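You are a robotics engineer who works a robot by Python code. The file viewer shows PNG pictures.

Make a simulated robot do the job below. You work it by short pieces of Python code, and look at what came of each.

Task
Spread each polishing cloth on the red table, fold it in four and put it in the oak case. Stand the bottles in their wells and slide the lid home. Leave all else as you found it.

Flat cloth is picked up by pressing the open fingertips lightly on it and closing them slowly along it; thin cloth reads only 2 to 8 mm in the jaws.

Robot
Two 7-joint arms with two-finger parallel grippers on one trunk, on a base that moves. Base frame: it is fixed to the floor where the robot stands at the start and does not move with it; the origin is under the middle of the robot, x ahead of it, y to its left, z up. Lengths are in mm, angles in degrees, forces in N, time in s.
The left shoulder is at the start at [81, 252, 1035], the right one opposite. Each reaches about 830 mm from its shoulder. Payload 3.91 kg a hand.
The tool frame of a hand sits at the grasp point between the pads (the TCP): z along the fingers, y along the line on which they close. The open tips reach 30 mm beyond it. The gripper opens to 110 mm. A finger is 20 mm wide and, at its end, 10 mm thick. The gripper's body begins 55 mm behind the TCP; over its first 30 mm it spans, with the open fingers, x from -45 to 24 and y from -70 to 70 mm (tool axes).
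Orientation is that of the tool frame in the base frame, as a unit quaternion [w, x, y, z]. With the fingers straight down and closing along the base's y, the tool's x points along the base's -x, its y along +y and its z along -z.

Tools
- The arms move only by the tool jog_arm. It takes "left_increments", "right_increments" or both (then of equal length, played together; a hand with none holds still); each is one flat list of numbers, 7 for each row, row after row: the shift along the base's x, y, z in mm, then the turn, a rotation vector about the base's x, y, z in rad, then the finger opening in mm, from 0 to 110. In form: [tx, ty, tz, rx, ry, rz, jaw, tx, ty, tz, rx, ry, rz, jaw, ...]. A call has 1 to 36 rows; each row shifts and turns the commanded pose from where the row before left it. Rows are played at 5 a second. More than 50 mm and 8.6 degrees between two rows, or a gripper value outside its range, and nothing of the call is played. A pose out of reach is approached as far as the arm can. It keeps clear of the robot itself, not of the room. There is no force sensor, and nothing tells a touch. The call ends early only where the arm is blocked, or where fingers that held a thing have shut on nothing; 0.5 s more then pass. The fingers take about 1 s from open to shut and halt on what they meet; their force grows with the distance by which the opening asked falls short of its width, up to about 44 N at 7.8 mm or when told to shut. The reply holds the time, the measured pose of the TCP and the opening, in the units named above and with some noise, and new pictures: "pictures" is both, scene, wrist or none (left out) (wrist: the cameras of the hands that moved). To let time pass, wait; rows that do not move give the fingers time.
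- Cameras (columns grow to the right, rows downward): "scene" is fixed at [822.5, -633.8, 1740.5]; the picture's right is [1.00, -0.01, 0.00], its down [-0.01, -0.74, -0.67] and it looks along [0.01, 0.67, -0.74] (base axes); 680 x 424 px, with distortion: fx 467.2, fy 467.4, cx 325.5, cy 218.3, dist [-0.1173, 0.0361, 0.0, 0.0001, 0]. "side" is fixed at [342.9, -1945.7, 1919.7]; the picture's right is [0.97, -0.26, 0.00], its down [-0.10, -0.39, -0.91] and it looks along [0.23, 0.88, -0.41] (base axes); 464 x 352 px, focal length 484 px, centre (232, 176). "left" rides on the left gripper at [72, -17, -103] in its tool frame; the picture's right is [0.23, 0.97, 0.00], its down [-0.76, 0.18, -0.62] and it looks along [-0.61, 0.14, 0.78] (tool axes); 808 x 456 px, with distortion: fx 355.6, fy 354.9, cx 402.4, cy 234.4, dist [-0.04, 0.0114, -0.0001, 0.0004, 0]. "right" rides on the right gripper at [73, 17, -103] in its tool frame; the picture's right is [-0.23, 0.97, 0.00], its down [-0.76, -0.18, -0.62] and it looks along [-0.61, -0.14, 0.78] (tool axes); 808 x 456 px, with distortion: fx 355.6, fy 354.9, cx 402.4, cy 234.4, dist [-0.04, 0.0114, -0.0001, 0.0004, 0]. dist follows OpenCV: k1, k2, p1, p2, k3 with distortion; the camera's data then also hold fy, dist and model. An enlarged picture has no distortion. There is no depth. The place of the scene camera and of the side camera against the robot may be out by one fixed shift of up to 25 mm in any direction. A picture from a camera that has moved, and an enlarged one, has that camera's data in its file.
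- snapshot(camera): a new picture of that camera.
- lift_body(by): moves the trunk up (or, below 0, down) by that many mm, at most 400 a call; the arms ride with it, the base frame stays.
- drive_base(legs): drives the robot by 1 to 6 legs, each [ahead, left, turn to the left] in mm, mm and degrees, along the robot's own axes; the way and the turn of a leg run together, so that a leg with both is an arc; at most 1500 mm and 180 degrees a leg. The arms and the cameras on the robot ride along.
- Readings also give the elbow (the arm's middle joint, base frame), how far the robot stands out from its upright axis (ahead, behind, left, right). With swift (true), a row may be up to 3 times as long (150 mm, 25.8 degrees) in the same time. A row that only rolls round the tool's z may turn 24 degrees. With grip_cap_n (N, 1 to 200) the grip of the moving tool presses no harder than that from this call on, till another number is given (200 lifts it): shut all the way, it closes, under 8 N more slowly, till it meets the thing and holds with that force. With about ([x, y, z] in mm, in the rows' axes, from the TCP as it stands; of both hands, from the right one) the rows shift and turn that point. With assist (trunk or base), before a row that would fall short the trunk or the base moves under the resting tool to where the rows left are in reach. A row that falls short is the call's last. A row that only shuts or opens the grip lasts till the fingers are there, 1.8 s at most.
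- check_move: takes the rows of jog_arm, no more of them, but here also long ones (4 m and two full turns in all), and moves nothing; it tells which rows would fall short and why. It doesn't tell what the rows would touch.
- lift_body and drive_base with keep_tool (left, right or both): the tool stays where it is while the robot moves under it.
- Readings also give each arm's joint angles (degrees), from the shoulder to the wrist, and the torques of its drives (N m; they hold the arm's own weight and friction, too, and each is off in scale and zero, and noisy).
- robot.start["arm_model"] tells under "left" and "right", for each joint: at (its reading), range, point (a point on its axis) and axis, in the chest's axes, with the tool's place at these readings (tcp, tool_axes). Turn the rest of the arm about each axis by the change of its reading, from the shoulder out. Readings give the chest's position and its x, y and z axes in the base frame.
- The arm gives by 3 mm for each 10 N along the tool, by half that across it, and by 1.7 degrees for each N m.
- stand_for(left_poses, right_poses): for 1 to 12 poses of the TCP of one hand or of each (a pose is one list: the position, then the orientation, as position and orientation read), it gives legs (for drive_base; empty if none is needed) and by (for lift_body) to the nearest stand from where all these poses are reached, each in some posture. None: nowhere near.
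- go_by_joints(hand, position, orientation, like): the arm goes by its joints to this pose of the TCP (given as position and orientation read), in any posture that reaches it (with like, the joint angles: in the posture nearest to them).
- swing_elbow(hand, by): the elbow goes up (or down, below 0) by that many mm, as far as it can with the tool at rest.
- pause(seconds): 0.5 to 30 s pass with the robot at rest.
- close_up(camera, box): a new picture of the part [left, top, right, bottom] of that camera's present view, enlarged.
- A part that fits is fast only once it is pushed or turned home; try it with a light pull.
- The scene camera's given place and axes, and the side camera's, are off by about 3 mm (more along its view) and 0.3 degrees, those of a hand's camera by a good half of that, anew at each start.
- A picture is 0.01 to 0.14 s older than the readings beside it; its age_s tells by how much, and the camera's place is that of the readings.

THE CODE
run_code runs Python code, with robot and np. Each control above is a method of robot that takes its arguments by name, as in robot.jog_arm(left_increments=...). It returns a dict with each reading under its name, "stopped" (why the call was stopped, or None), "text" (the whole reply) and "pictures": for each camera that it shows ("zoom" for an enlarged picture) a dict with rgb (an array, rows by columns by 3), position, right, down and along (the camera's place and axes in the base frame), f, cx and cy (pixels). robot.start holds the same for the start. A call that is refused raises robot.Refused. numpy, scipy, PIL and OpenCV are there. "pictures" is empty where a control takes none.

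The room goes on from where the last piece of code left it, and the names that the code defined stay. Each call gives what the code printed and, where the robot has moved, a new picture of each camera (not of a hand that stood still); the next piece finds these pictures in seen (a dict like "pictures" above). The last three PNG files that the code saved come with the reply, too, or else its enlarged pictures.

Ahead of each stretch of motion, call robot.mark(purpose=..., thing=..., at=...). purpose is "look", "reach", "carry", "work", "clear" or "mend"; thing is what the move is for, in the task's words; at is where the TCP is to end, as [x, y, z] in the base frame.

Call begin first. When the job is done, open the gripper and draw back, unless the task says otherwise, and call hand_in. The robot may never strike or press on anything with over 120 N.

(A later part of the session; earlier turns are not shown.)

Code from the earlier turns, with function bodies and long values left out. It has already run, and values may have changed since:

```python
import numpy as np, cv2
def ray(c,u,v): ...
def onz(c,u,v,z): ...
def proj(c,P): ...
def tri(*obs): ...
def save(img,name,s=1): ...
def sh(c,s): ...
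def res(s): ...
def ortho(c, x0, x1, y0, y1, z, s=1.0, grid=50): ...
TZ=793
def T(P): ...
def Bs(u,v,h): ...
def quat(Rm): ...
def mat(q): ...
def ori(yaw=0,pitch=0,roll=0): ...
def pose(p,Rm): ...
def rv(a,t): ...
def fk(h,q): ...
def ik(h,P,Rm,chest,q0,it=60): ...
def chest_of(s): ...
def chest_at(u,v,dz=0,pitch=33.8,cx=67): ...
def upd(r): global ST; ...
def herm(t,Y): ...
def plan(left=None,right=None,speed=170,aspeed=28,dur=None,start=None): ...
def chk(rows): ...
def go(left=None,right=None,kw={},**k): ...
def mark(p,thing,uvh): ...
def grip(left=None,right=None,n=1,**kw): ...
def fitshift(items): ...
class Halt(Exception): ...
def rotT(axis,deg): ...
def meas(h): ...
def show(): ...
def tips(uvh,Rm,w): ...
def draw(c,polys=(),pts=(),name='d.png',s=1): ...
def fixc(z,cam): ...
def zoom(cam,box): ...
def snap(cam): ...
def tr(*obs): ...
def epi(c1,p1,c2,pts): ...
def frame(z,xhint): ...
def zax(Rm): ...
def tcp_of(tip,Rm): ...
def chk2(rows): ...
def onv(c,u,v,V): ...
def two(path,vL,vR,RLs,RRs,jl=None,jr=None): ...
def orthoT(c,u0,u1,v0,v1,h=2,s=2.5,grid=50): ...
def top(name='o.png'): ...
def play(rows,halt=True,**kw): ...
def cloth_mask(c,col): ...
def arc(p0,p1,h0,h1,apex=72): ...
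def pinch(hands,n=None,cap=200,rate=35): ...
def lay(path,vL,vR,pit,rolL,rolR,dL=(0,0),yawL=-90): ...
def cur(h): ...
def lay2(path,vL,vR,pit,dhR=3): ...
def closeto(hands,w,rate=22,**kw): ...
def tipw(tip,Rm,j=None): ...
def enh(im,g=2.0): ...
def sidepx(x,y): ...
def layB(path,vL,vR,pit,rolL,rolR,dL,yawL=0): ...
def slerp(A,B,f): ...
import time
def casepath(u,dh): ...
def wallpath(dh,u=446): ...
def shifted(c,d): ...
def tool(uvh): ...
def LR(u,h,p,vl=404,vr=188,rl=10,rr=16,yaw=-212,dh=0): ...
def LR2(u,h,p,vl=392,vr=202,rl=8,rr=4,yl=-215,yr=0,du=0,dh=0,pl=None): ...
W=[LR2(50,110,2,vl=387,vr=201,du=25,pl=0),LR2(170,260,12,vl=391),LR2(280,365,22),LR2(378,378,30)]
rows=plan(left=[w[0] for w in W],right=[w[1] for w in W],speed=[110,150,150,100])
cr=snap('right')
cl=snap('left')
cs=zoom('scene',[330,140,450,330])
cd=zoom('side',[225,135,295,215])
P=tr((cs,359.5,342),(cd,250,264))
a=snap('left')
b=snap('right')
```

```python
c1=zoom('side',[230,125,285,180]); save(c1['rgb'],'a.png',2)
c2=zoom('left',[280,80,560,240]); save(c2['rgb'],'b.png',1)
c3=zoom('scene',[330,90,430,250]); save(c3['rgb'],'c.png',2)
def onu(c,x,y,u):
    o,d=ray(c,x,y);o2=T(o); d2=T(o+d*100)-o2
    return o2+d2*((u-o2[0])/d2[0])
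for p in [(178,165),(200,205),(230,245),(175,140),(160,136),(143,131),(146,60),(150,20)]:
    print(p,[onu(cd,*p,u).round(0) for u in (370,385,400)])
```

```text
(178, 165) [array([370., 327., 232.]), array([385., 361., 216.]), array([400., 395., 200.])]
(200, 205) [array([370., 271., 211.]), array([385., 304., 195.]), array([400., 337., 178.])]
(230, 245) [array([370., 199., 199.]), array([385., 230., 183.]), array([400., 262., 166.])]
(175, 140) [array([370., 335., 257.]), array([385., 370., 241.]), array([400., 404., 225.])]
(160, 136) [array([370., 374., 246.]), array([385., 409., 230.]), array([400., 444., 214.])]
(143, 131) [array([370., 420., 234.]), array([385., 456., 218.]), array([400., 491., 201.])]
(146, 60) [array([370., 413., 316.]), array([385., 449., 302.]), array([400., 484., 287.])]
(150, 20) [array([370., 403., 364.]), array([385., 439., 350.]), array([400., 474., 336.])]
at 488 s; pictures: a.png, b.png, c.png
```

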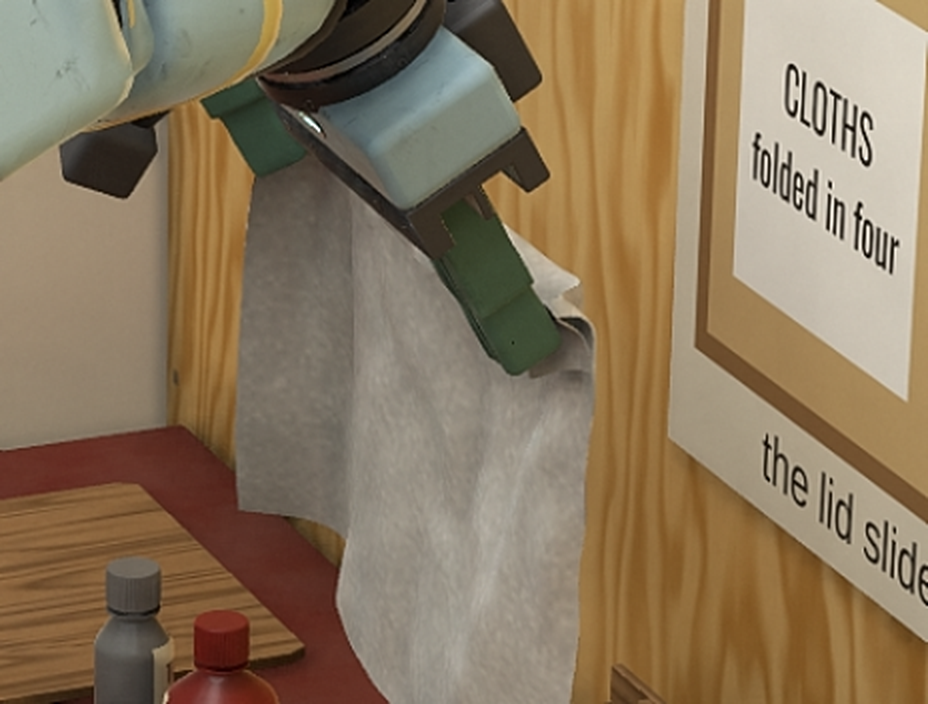

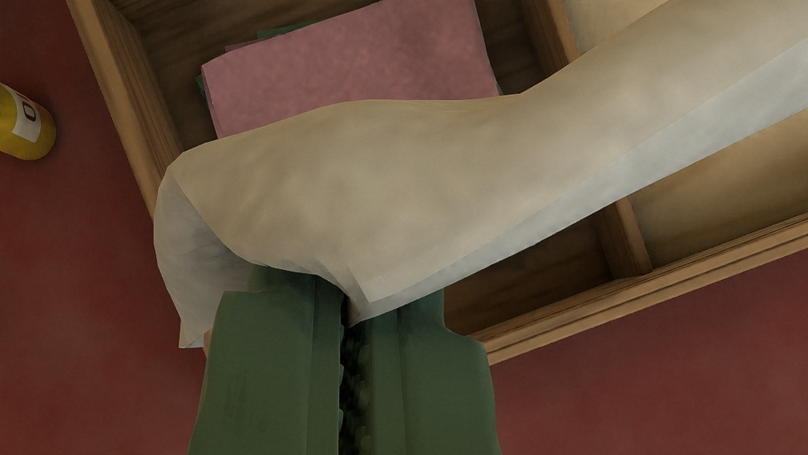

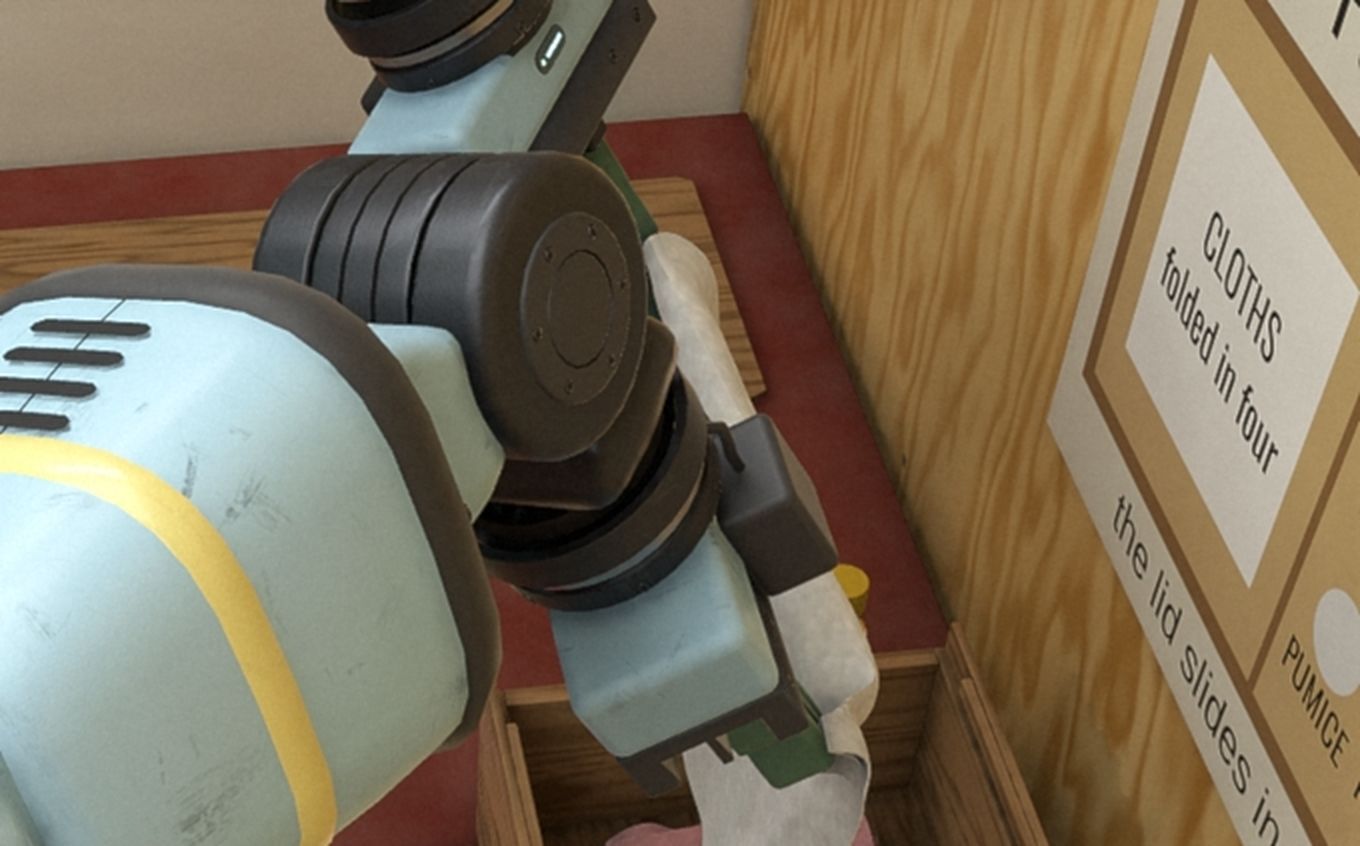

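```python
print(c1['rgb'].shape,c2['rgb'].shape)
P2=tr((c2,180,347),(c1,119,255))
P2=tr((c2,203,346),(c1,119,255))
print(np.linalg.norm(P2-np.array([378,392,378])),np.linalg.norm(P2-P))
```

```text
(352, 464, 3) (455, 808, 3)
[383.1 455.6 217.7] [2.1, 2.1]
[380.3 448.1 221.1] [1.7, 1.7]
166.67467572109769 237.6056457776792
at 488 s; pictures: none, as the robot has not moved
```

```python
W=[LR2(383,286,30,dh=-22),LR2(335,278,30,dh=-24,du=2),LR2(256,241,30,dh=-20,du=10),LR2(198,184,28,dh=-12,du=14),LR2(163,120,22,dh=-6,du=14),LR2(136,66,15,dh=-3,du=12),LR2(98,36,8,du=10,pl=4),LR2(56,20,3,du=8,pl=-3,dh=-2)]
rows=plan(left=[w[0] for w in W],right=[w[1] for w in W],speed=[100,90,100,100,100,90,70,55])
print(len(rows['left']))
chk2(rows)
```

```text
31
31 every row is in reach
at 488 s; pictures: scene, side
```

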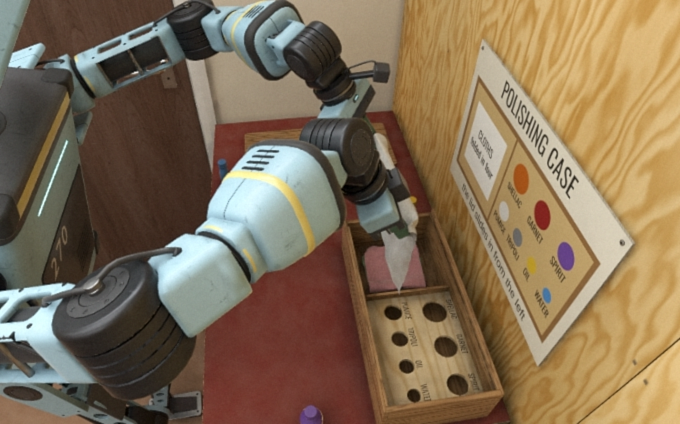

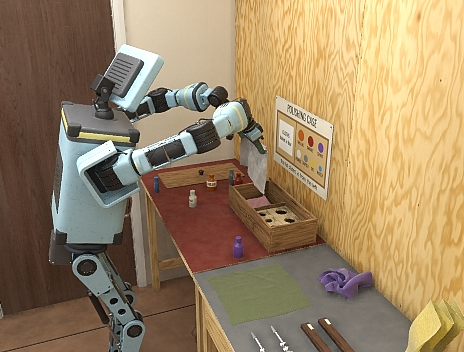

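```python
mark('work','white polishing cloth (spread it)',W[-1][0][0])
play(rows);show()
a=top()
b=zoom('side',[170,165,290,255]);save(b['rgb'],'b.png',2)
```

```text
left uvh [ 65.1 396.1  47.5] err [-0.5 -0.1 -0.2] z [-0.05, -0.14, -0.99] y [-0.57, -0.81, 0.14] w 2.1 q [  86.   31. -108.  112.   69.  -64. -129.] elb [ 34.5 709.3 342.1] tq [14.4 -0.8  8.1  1.1  0.1 -0.  -0.1]
right uvh [ 53.7 200.3  49.2] err [-0.8  0.4 -0.7] z [0.05, 0.07, -1.0] y [0.0, 1.0, 0.07] w 1.3 q [ 101.   27. -127.  119. -118.   55.  -78.] elb [ 58.  -70.2 408. ] tq [14.5 -0.1  6.9  2.5  0.  -0.1 -0.2]
t 494.7 base [287.5, -133.7, 7.0] chest [-268.3  309.9  446. ] [0.96, 0.12, -0.24]
at 495 s; pictures: scene, right, left, side, o.png, b.png
```

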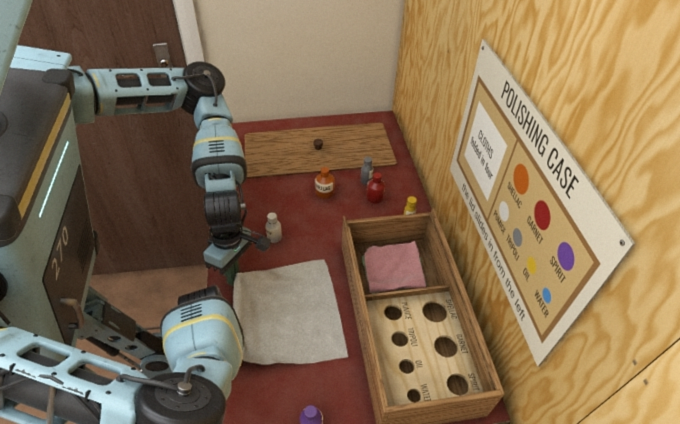

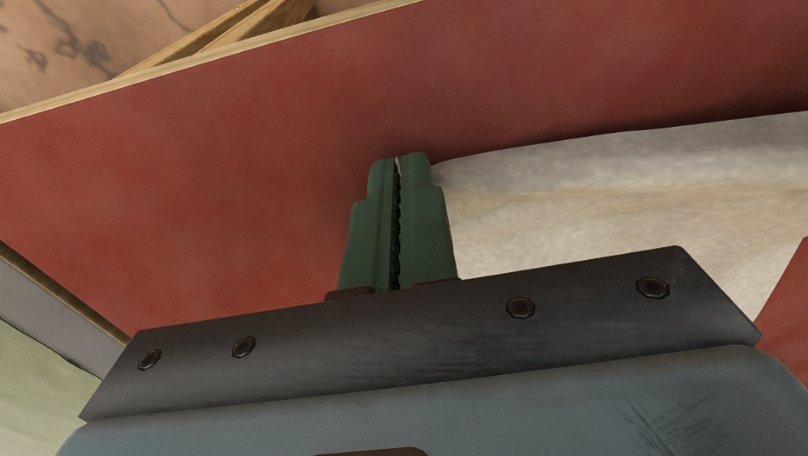

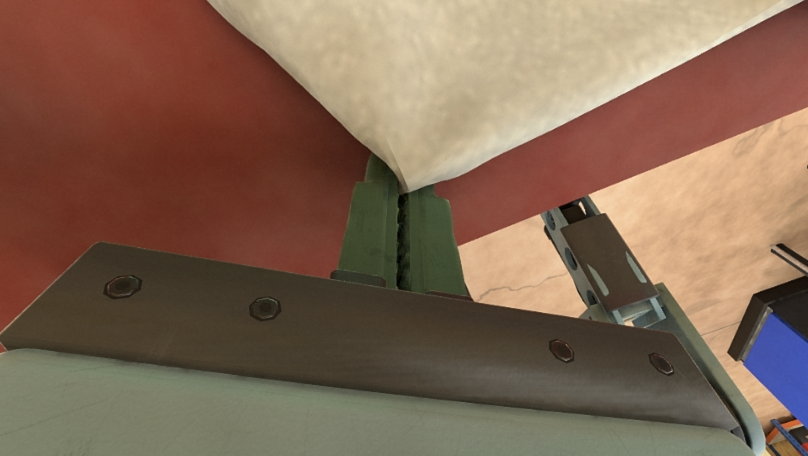

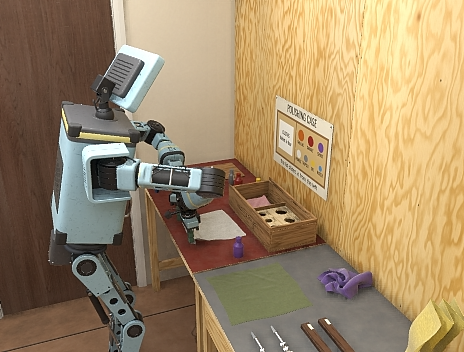

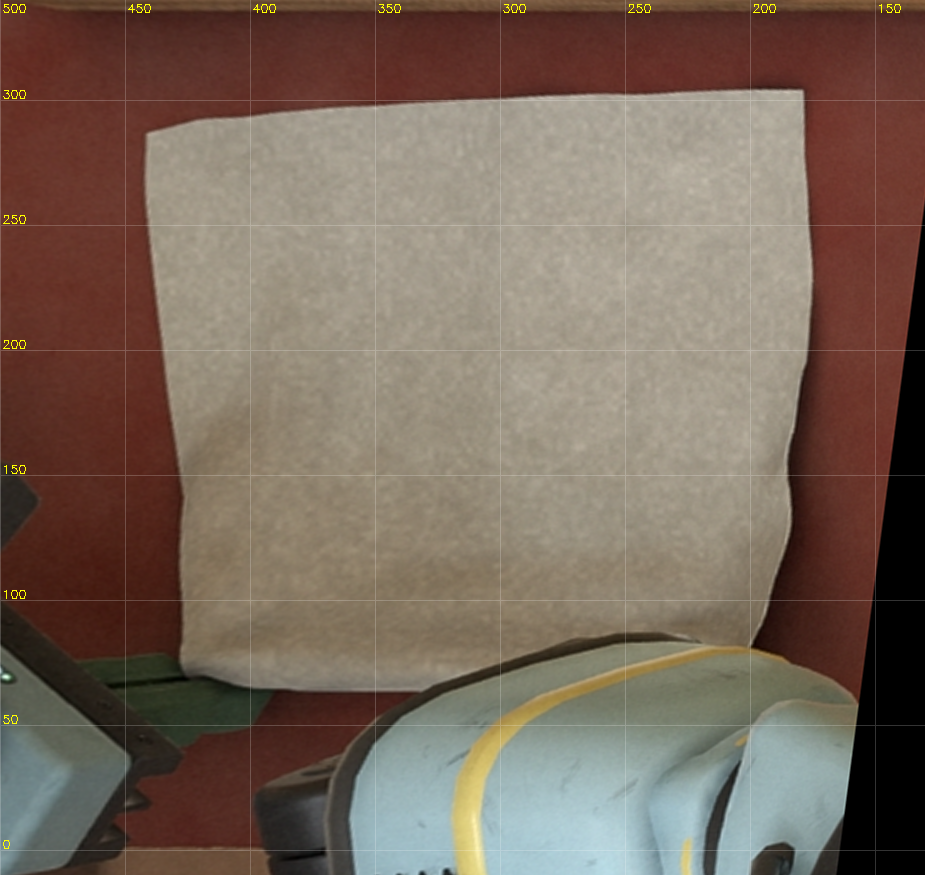

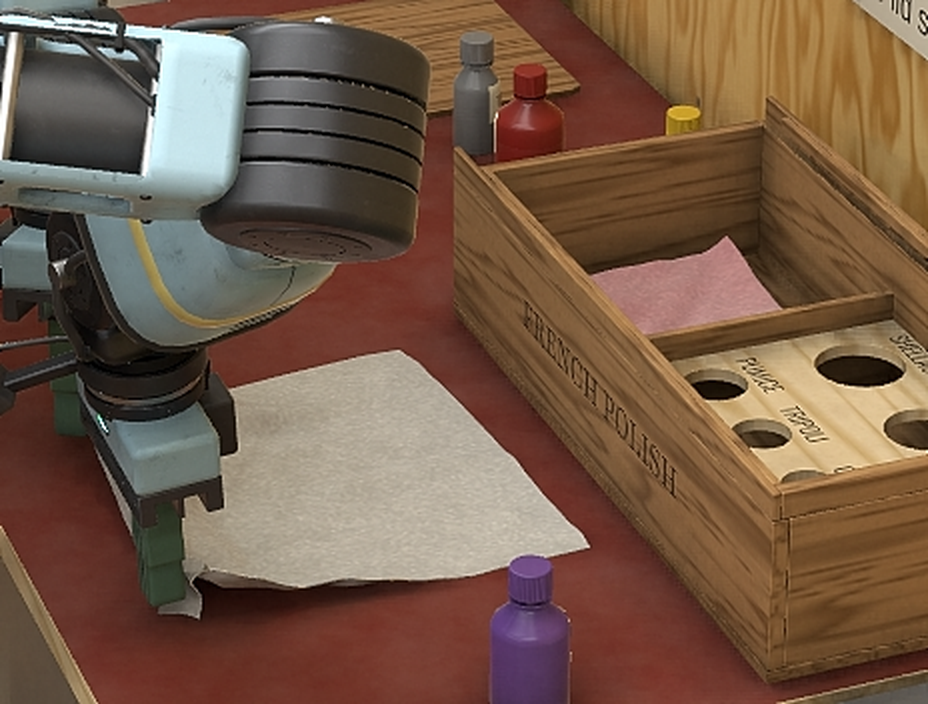

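```python
c1=zoom('side',[180,228,215,254]); save(c1['rgb'],'a.png',2)
c2=zoom('scene',[200,255,270,300]); save(c2['rgb'],'b.png',1.5)
c3=zoom('right',[330,110,560,260]); save(c3['rgb'],'c.png',1)
```

```text
at 495 s; pictures: a.png, b.png, c.png
```

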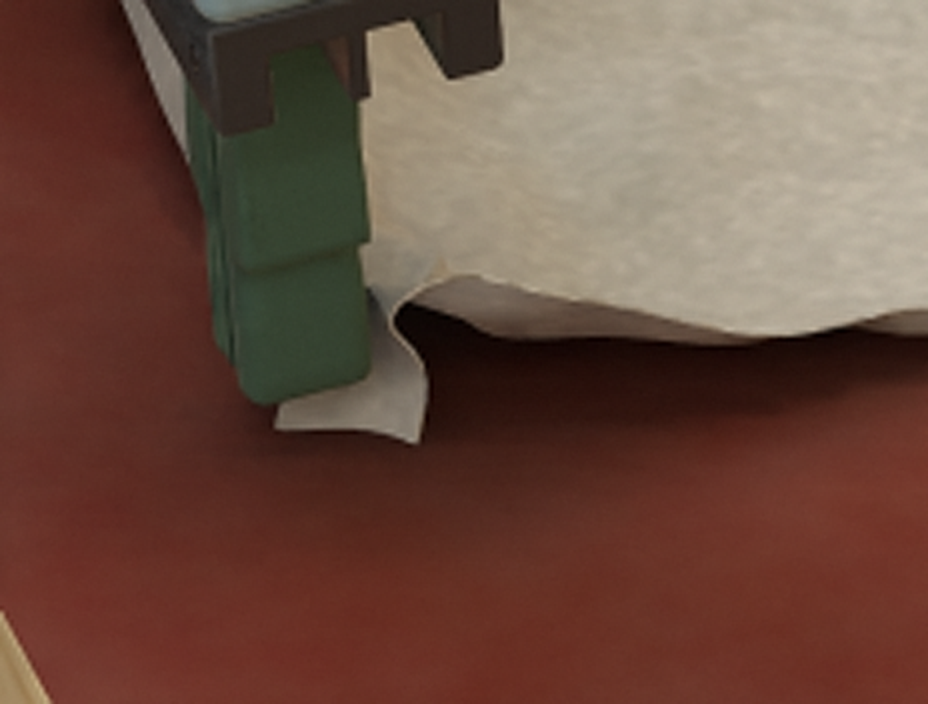

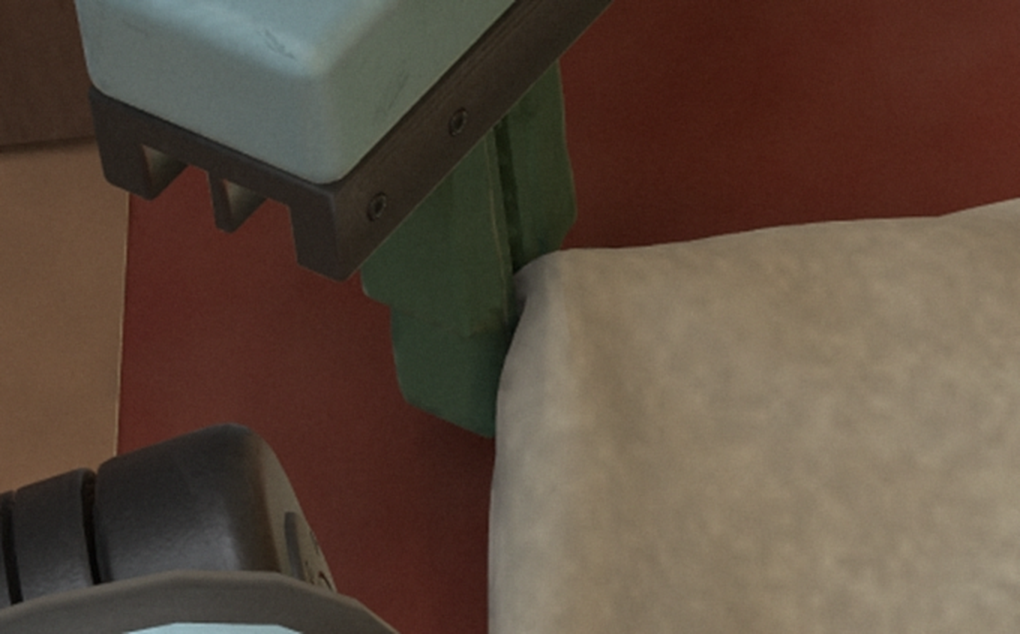

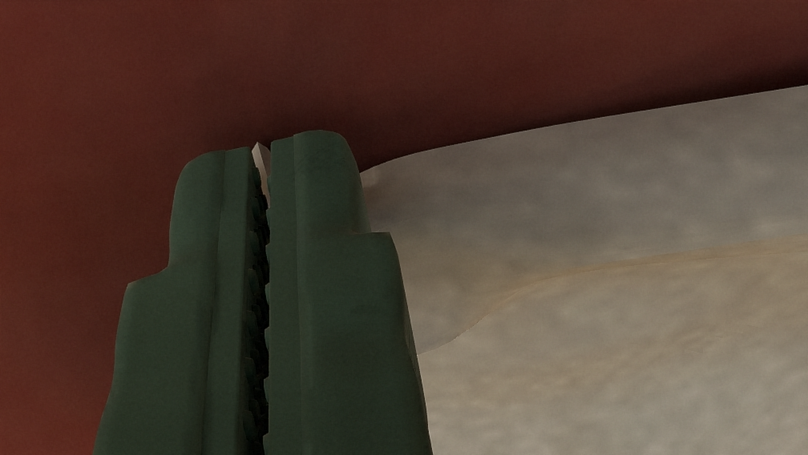

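```python
cr=snap('right');cl=snap('left')
edgeR=[(434,163),(470,152),(520,146),(600,136),(700,124),(800,112)]
edgeL=[(410,190),(460,177),(500,158),(560,128),(650,83),(740,35),(805,2)]
for p in edgeR[1:]:
    print(p,[T(onz(cr,*p,TZ+h)).round(0) for h in (5,15,25)])
for p in edgeL[1:]:
    print(p,[T(onz(cl,*p,TZ+h)).round(0) for h in (5,15,25,35)])
```

```text
(470, 152) [array([ 60., 235.,   5.]), array([ 54., 233.,  15.]), array([ 49., 231.,  25.])]
(520, 146) [array([ 63., 258.,   5.]), array([ 57., 254.,  15.]), array([ 51., 251.,  25.])]
(600, 136) [array([ 68., 295.,   5.]), array([ 62., 289.,  15.]), array([ 55., 283.,  25.])]
(700, 124) [array([ 74., 342.,   5.]), array([ 67., 333.,  15.]), array([ 61., 324.,  25.])]
(800, 112) [array([ 81., 390.,   5.]), array([ 73., 377.,  15.]), array([ 66., 365.,  25.])]
(460, 177) [array([ 41., 366.,   5.]), array([ 48., 367.,  15.]), array([ 54., 368.,  25.]), array([ 61., 369.,  35.])]
(500, 158) [array([ 42., 345.,   5.]), array([ 49., 348.,  15.]), array([ 55., 350.,  25.]), array([ 62., 353.,  35.])]
(560, 128) [array([ 45., 316.,   5.]), array([ 51., 320.,  15.]), array([ 57., 324.,  25.]), array([ 64., 329.,  35.])]
(650, 83) [array([ 48., 273.,   5.]), array([ 54., 281.,  15.]), array([ 60., 288.,  25.]), array([ 67., 295.,  35.])]
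(740, 35) [array([ 53., 234.,   5.]), array([ 59., 244.,  15.]), array([ 65., 255.,  25.]), array([ 70., 265.,  35.])]
(805, 2) [array([ 55., 209.,   5.]), array([ 61., 221.,  15.]), array([ 66., 232.,  25.]), array([ 72., 244.,  35.])]
at 495 s; pictures: none, as the robot has not moved
```

```python
mark('work','white polishing cloth (spread it)',(42,208,36.5))
RL=ori(yaw=-215,roll=-8,pitch=-8);RR=ori(yaw=0)
rows=plan(left=[tipw((53,394,16),ori(yaw=-215,roll=-8,pitch=-6)),tipw((47,395,8),RL)],
          right=[tipw((44,201,20),ori(yaw=0,roll=2,pitch=1)),((42,207,36.5),RR,None)],speed=[35,28])
play(rows)
mark('clear','white polishing cloth',(42,192,37))
rows=plan(left=[tipw((45,397,8),RL,16),tipw((41,401,9),RL,34)],right=[((42,200,36.5),RR,15),((42,192,36.5),RR,30)],dur=[0.6,0.6])
play(rows);show()
a=top()
c1=zoom('side',[170,205,250,265]); save(c1['rgb'],'a.png',2)
```

```text
left uvh [ 45.1 404.2  39.4] err [-0.1 -1.   1. ] z [-0.13, -0.14, -0.98] y [-0.56, -0.81, 0.19] w 34.3 q [  84.   32. -108.  112.   72.  -64. -132.] elb [ 27.3 716.5 336.2] tq [12.2  0.7  6.2  1.7  0.4 -0.4  0. ]
right uvh [ 41.9 192.4  38.4] err [-0.1  0.4  1.9] z [-0.0, 0.0, -1.0] y [0.0, 1.0, 0.0] w 30.7 q [  99.   26. -127.  117. -114.   58.  -80.] elb [ 59.8 -63.1 401.1] tq [13.3  0.4  5.7  2.1 -0.   0.1 -0.2]
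t 498.3 base [287.5, -133.7, 7.0] chest [-269.   309.9  446.4] [0.97, 0.12, -0.23]
at 498 s; pictures: scene, right, left, side, o.png, a.png
```

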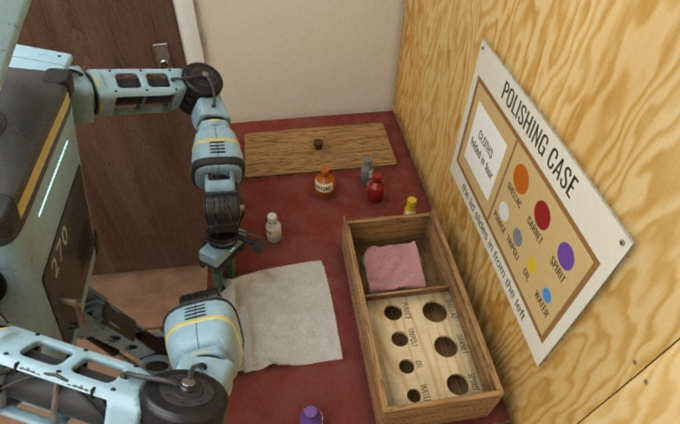

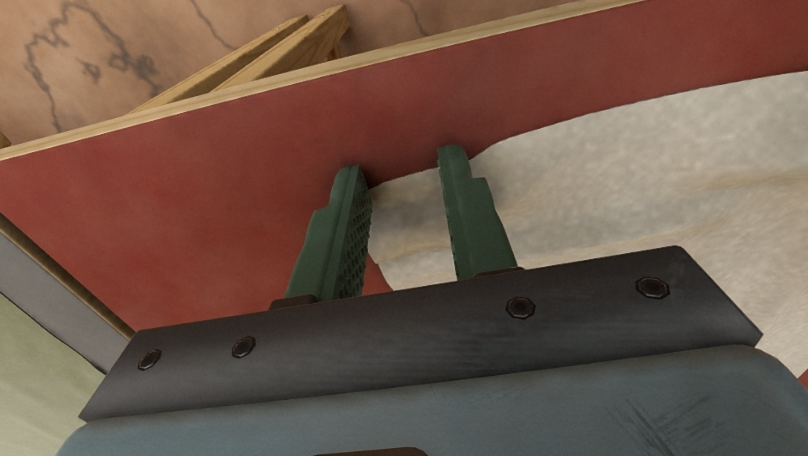

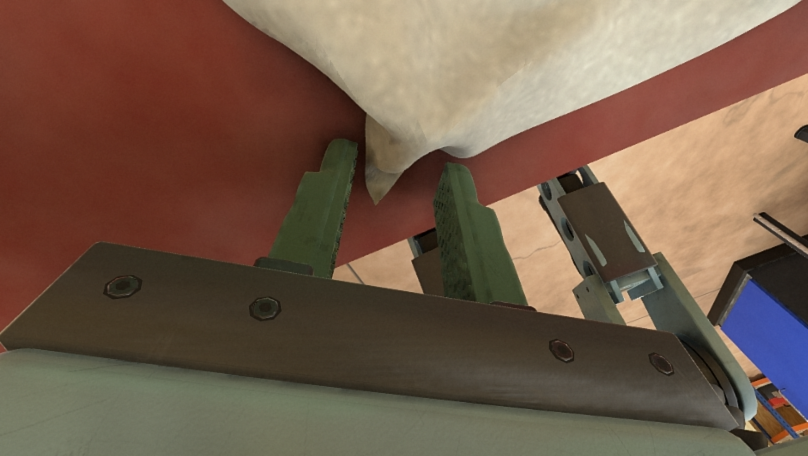

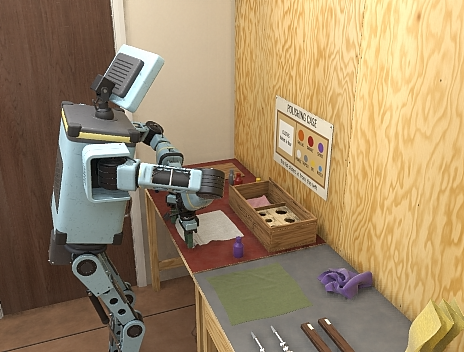

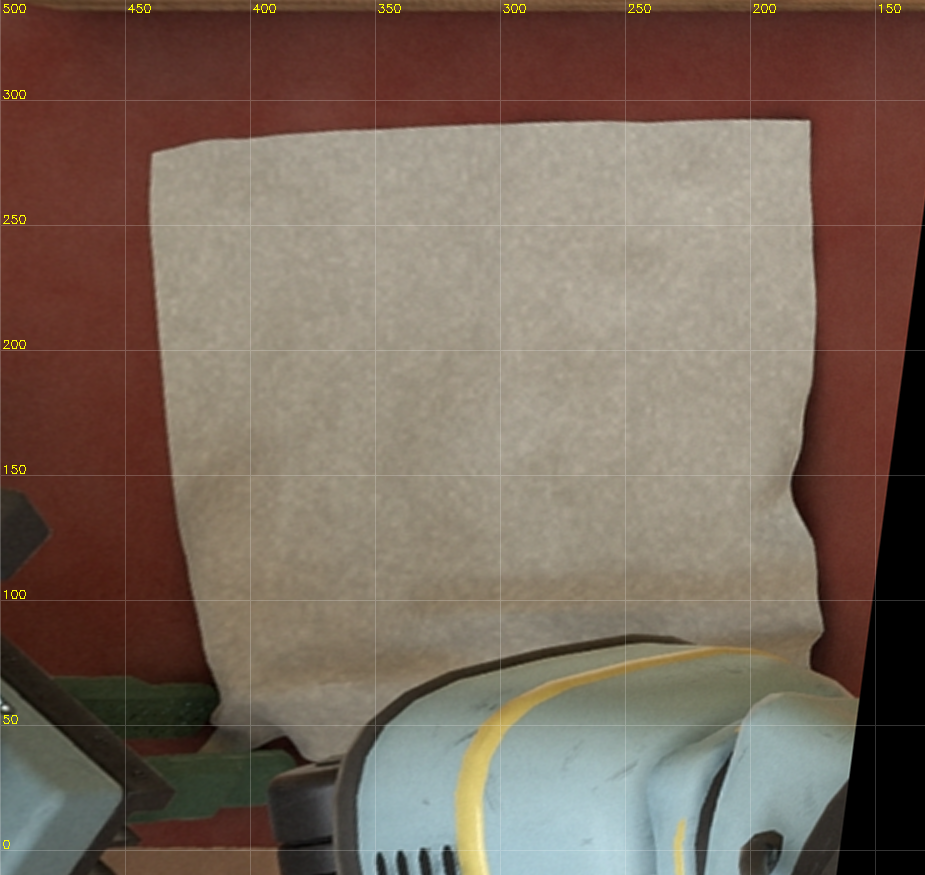

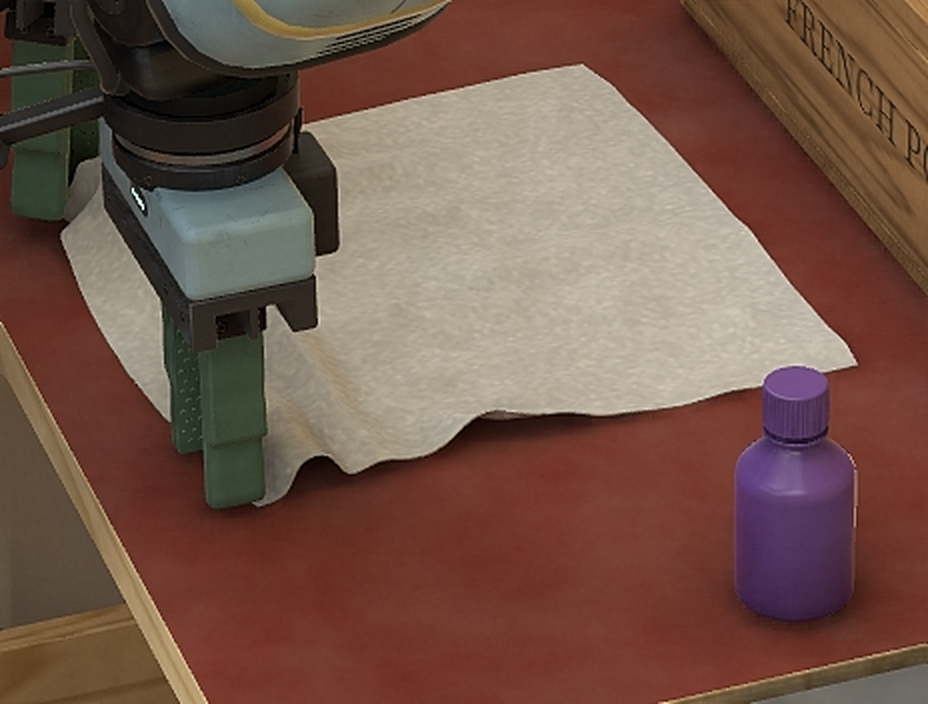

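```python
mark('work','white polishing cloth (spread it)',(30,190,36.5))
rows=plan(right=[((30,190,36.5),RR,32)],left=[tipw((35,407,13),RL,40)],dur=[0.8])
play(rows)
mark('reach','white polishing cloth (first fold)',(155,418,105))
R9=ori(yaw=-90)
rows=plan(left=[tipw((33,409,52),slerp(RL,R9,0.04),42),((85,414,112),slerp(RL,R9,0.5),46),((155,418,105),R9,46)],
          right=[((31,190,80),slerp(RR,R9,0.04),34),((90,191,112),slerp(RR,R9,0.5),42),((160,192,108),R9,46)],speed=[80,120,120],aspeed=40)
chk2(rows);play(rows);show()
a=top()
cl=snap('left');cr=snap('right')
save(np.hstack([orthoT(cl,0,320,330,480,2,2.5),orthoT(cr,0,320,130,280,2,2.5)]),'a.png')
c1=zoom('side',[170,205,250,265]); save(c1['rgb'],'b.png',2)
```

```text
23 every row is in reach
left uvh [154.  417.8 105.4] err [-1.  -0.2  0.4] z [-0.0, -0.01, -1.0] y [1.0, -0.0, -0.0] w 46.3 q [ 87.  30. -94. 101.  73. -81. -16.] elb [ 40.4 700.6 350.8] tq [15.8  0.4  9.   0.6 -0.  -0.1 -0.1]
right uvh [160.1 192.2 108.1] err [0.1 0.2 0.1] z [-0.0, -0.0, -1.0] y [1.0, 0.0, -0.0] w 45.5 q [ 101.   28. -112.  101.  -97.   68.  -15.] elb [ 58.  -72.1 418.2] tq [17.1 -0.1  8.4  1.5 -0.1  0.1 -0.1]
t 504.4 base [287.5, -133.7, 7.0] chest [-268.5  309.8  446.5] [0.96, 0.12, -0.23]
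at 504 s; pictures: scene, right, left, side, o.png, a.png, b.png
```

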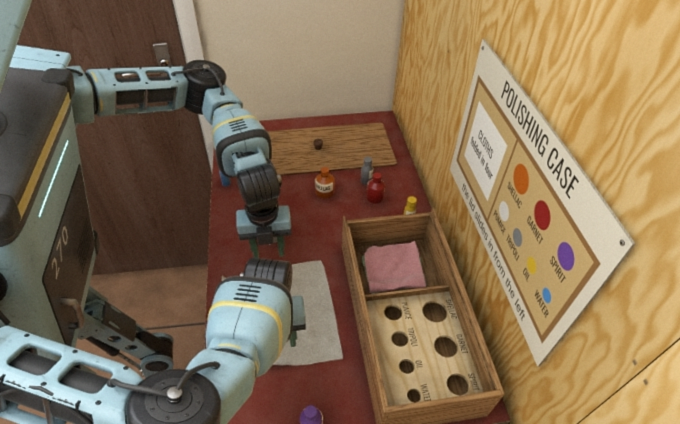

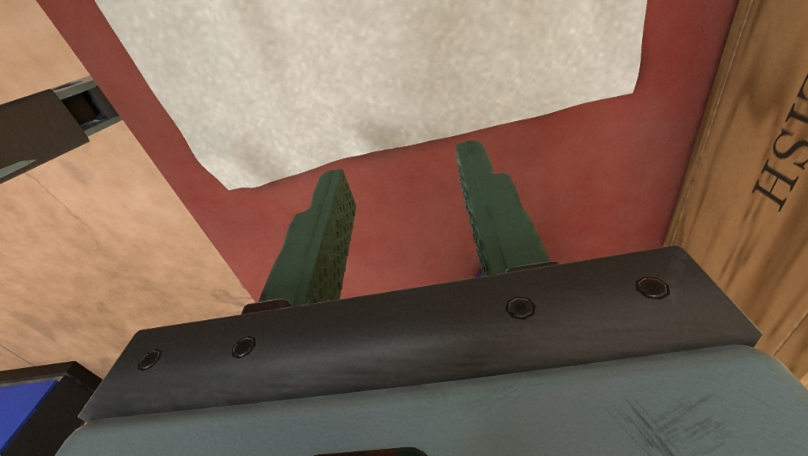

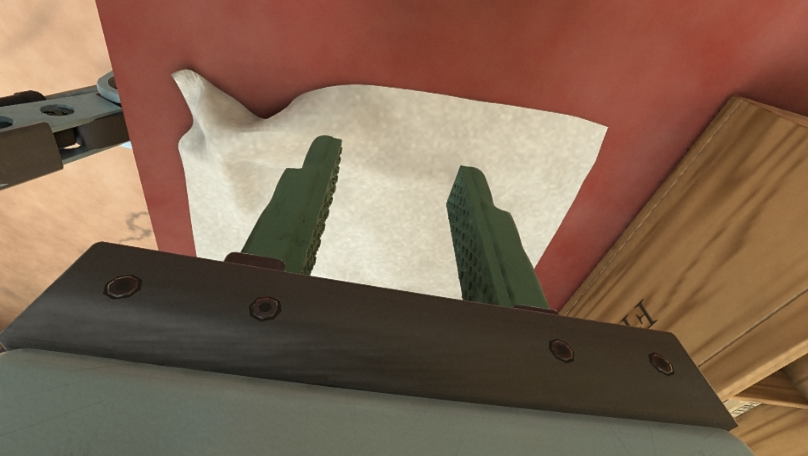

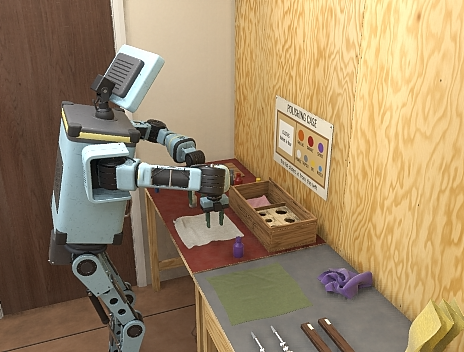

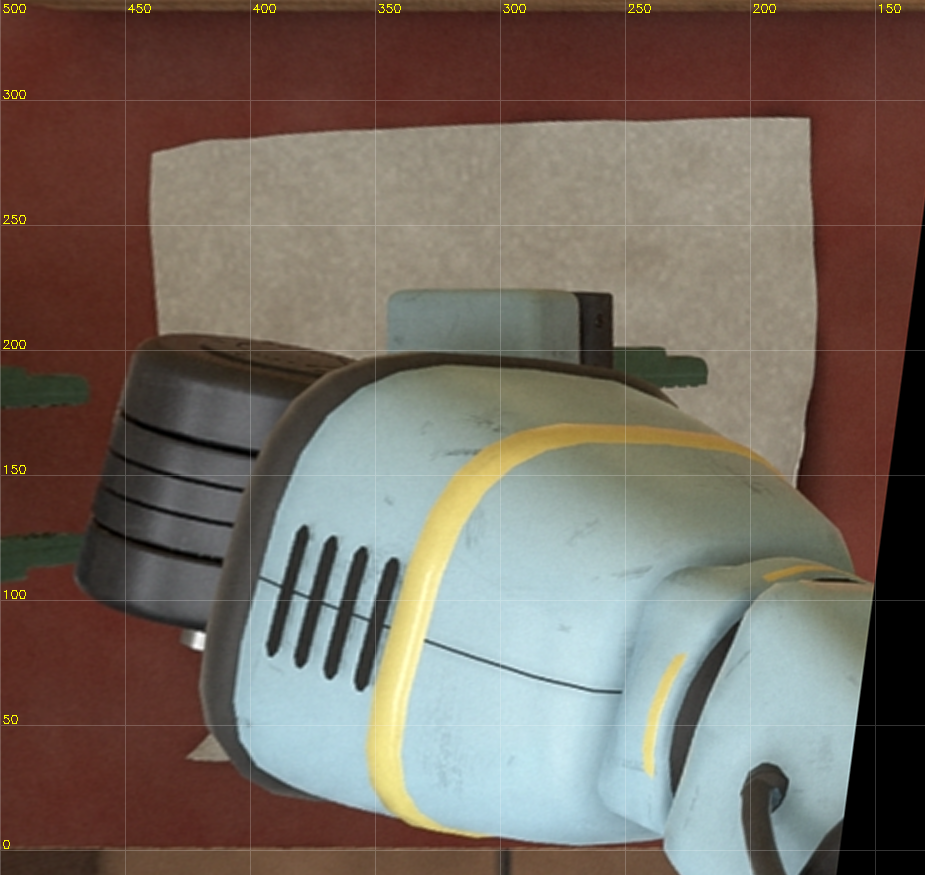

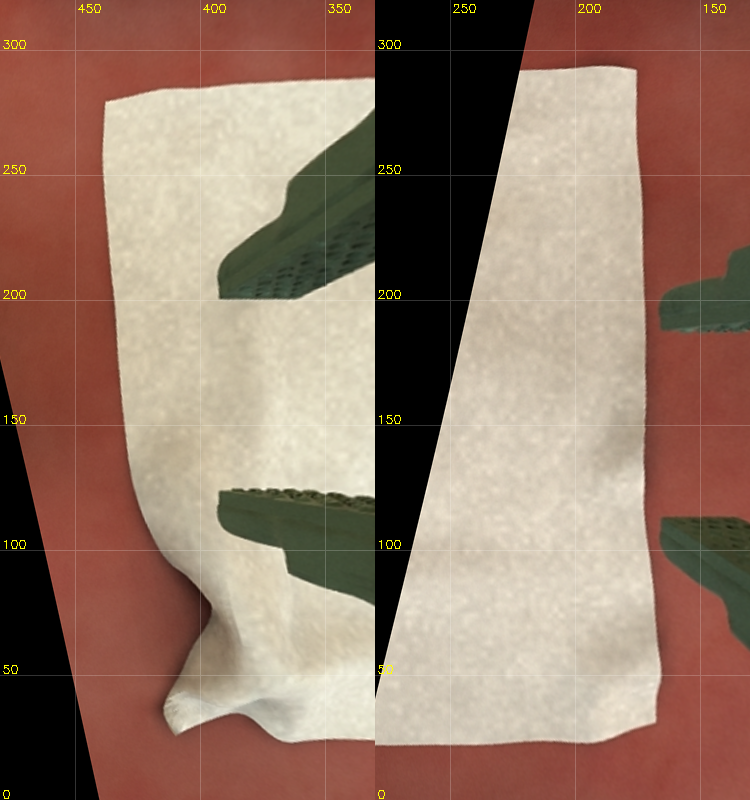

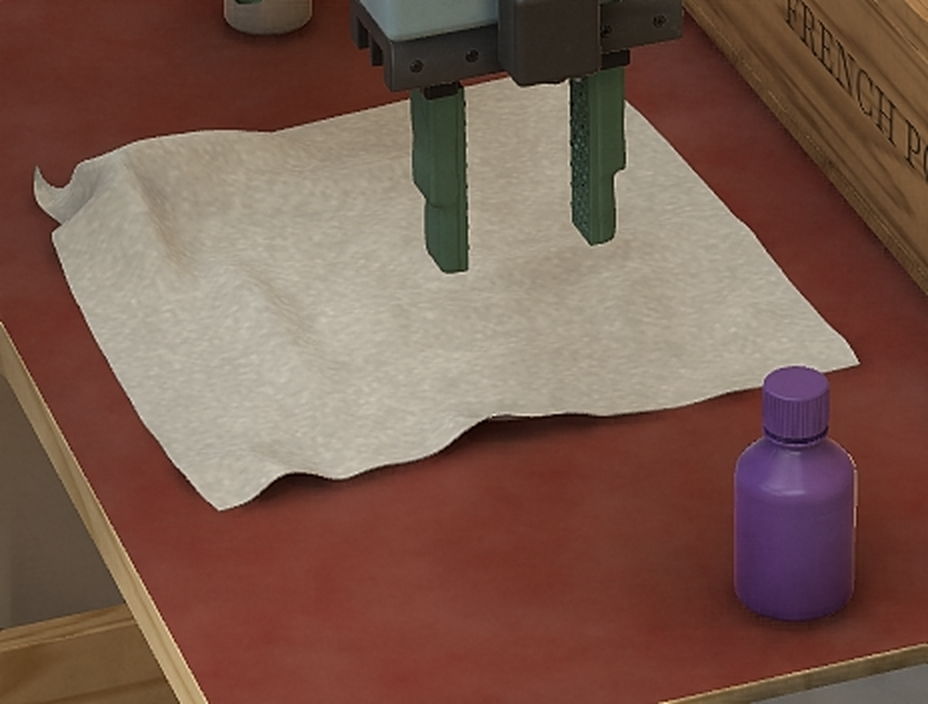

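```python
c1=zoom('side',[170,208,200,231]); save(c1['rgb'],'a.png',2)
c2=zoom('left',[150,50,380,200]); save(c2['rgb'],'b.png',1)
print(c1['rgb'].shape,c2['rgb'].shape)
```

```text
(352, 464, 3) (455, 808, 3)
at 504 s; pictures: a.png, b.png
```

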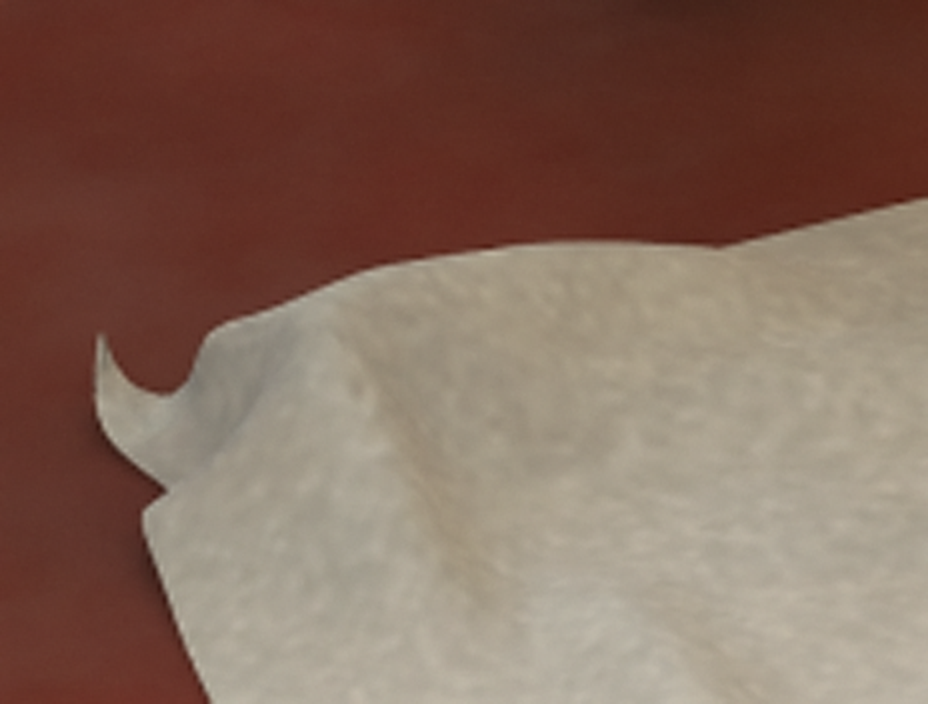

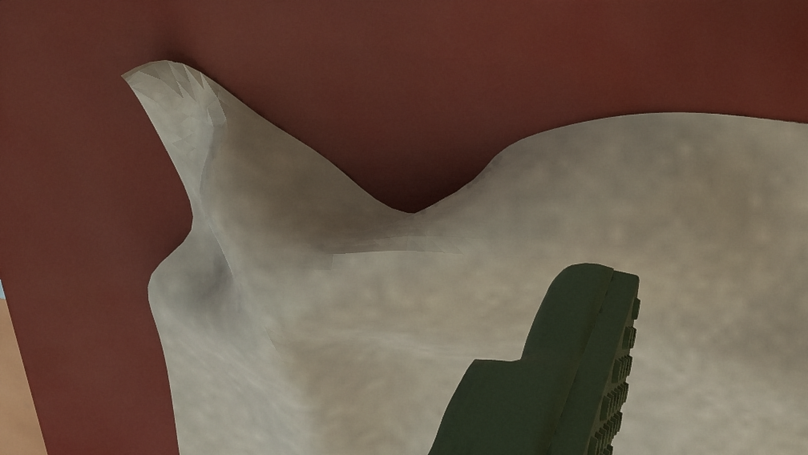

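```python
tr((c2,122,76),(c1,51,167))
sil=[(51,167),(60,188),(80,197),(95,187),(105,166),(135,157),(185,134),(240,125),(300,121),(360,124),(460,99)]
for p in [(165,61),(200,72),(300,140),(370,192),(412,212),(470,182),(510,147),(600,120),(690,113)]:
    print(p,epi(c2,p,c1,sil))
sil2=[(51,167),(48,205),(60,228),(83,246),(72,256),(80,290),(105,350)]
for p in [(160,135),(192,215),(150,285),(170,380)]:
    print(p,epi(c2,p,c1,sil2))
```

```text
[ 36.7 415.6  18.3] [1.6, 1.6]
(165, 61) (array([ 39.8, 418.3,  13. ]), 0.0, array([ 54.4, 174.8]))
(200, 72) (array([ 43. , 415.9,   7.9]), 0.0, array([ 67.8, 191.5]))
(300, 140) (array([ 63.6, 411.7,  17.8]), 0.1, array([135.8, 156.6]))
(370, 192) (array([ 77.7, 407.9,  24.5]), 0.0, array([184.2, 134.4]))
(412, 212) (array([ 85.1, 406.3,  25.3]), 0.0, array([209.2, 130. ]))
(470, 182) (array([ 94.1, 412.5,  21.5]), 0.0, array([232.5, 126.2]))
(510, 147) (array([ 99.9, 418.9,  17.6]), 0.0, array([245.1, 124.7]))
(600, 120) (array([114.3, 425.5,  12.3]), 0.1, array([284.7, 122. ]))
(690, 113) (array([129.7, 428.8,   7.2]), 0.0, array([330.5, 122.5]))
(160, 135) (array([ 34.8, 403. ,   8.8]), 0.0, array([ 52.5, 213.6]))
(192, 215) (array([ 37.6, 387.6,   7.1]), 0.0, array([ 76. , 240.5]))
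(150, 285) (array([ 32.5, 375.7,  16.5]), 0.0, array([ 68.6, 234.7]))
(170, 380) (array([ 29.4, 349.6,   9.7]), 0.0, array([ 83.4, 298.1]))
at 504 s; pictures: none, as the robot has not moved
```

```python
mark('work','white polishing cloth (smooth the corner)',(82,406,33.2))
R8=ori(yaw=-83)
rows=plan(left=[((96,406,72),R8,77),((92,405,45),R8,77),((92,405,33.2),R8,77)],speed=[110,70,35])
play(rows)
rows=plan(left=[((83,404.5,33.2),R8,96)],dur=[0.9]);play(rows)
mark('reach','white polishing cloth (first fold)',(152,415,100))
rows=plan(left=[((85,405,58),R8,94),((152,415,100),ori(yaw=-88),46)],speed=[70,100]);play(rows);show()
cl=snap('left');cr=snap('right')
save(np.hstack([orthoT(cl,0,320,330,480,2,2.5),orthoT(cr,0,320,130,280,2,2.5)]),'a.png')
c1=zoom('side',[170,205,250,265]); save(c1['rgb'],'b.png',2)
```

```text
left uvh [151.3 414.6 100. ] err [-0.7 -0.4  0. ] z [-0.0, -0.01, -1.0] y [1.0, 0.04, -0.0] w 45.8 q [ 86.  29. -93. 101.  72. -81. -14.] elb [ 40.1 697.6 345.3] tq [16.4 -0.   8.7  0.9 -0.1 -0.2 -0. ]
right uvh [159.8 192.1 107.7] err [-0.2  0.1 -0.3] z [-0.0, -0.0, -1.0] y [1.0, 0.01, -0.0] w 45.5 q [ 101.   28. -112.  101.  -97.   68.  -15.] elb [ 57.6 -73.3 417.9] tq [17.6  0.3  8.3  1.3 -0.1  0.1 -0.1]
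t 509.7 base [287.5, -133.7, 7.0] chest [-268.5  309.8  446.4] [0.96, 0.12, -0.24]
at 510 s; pictures: scene, left, side, a.png, b.png
```

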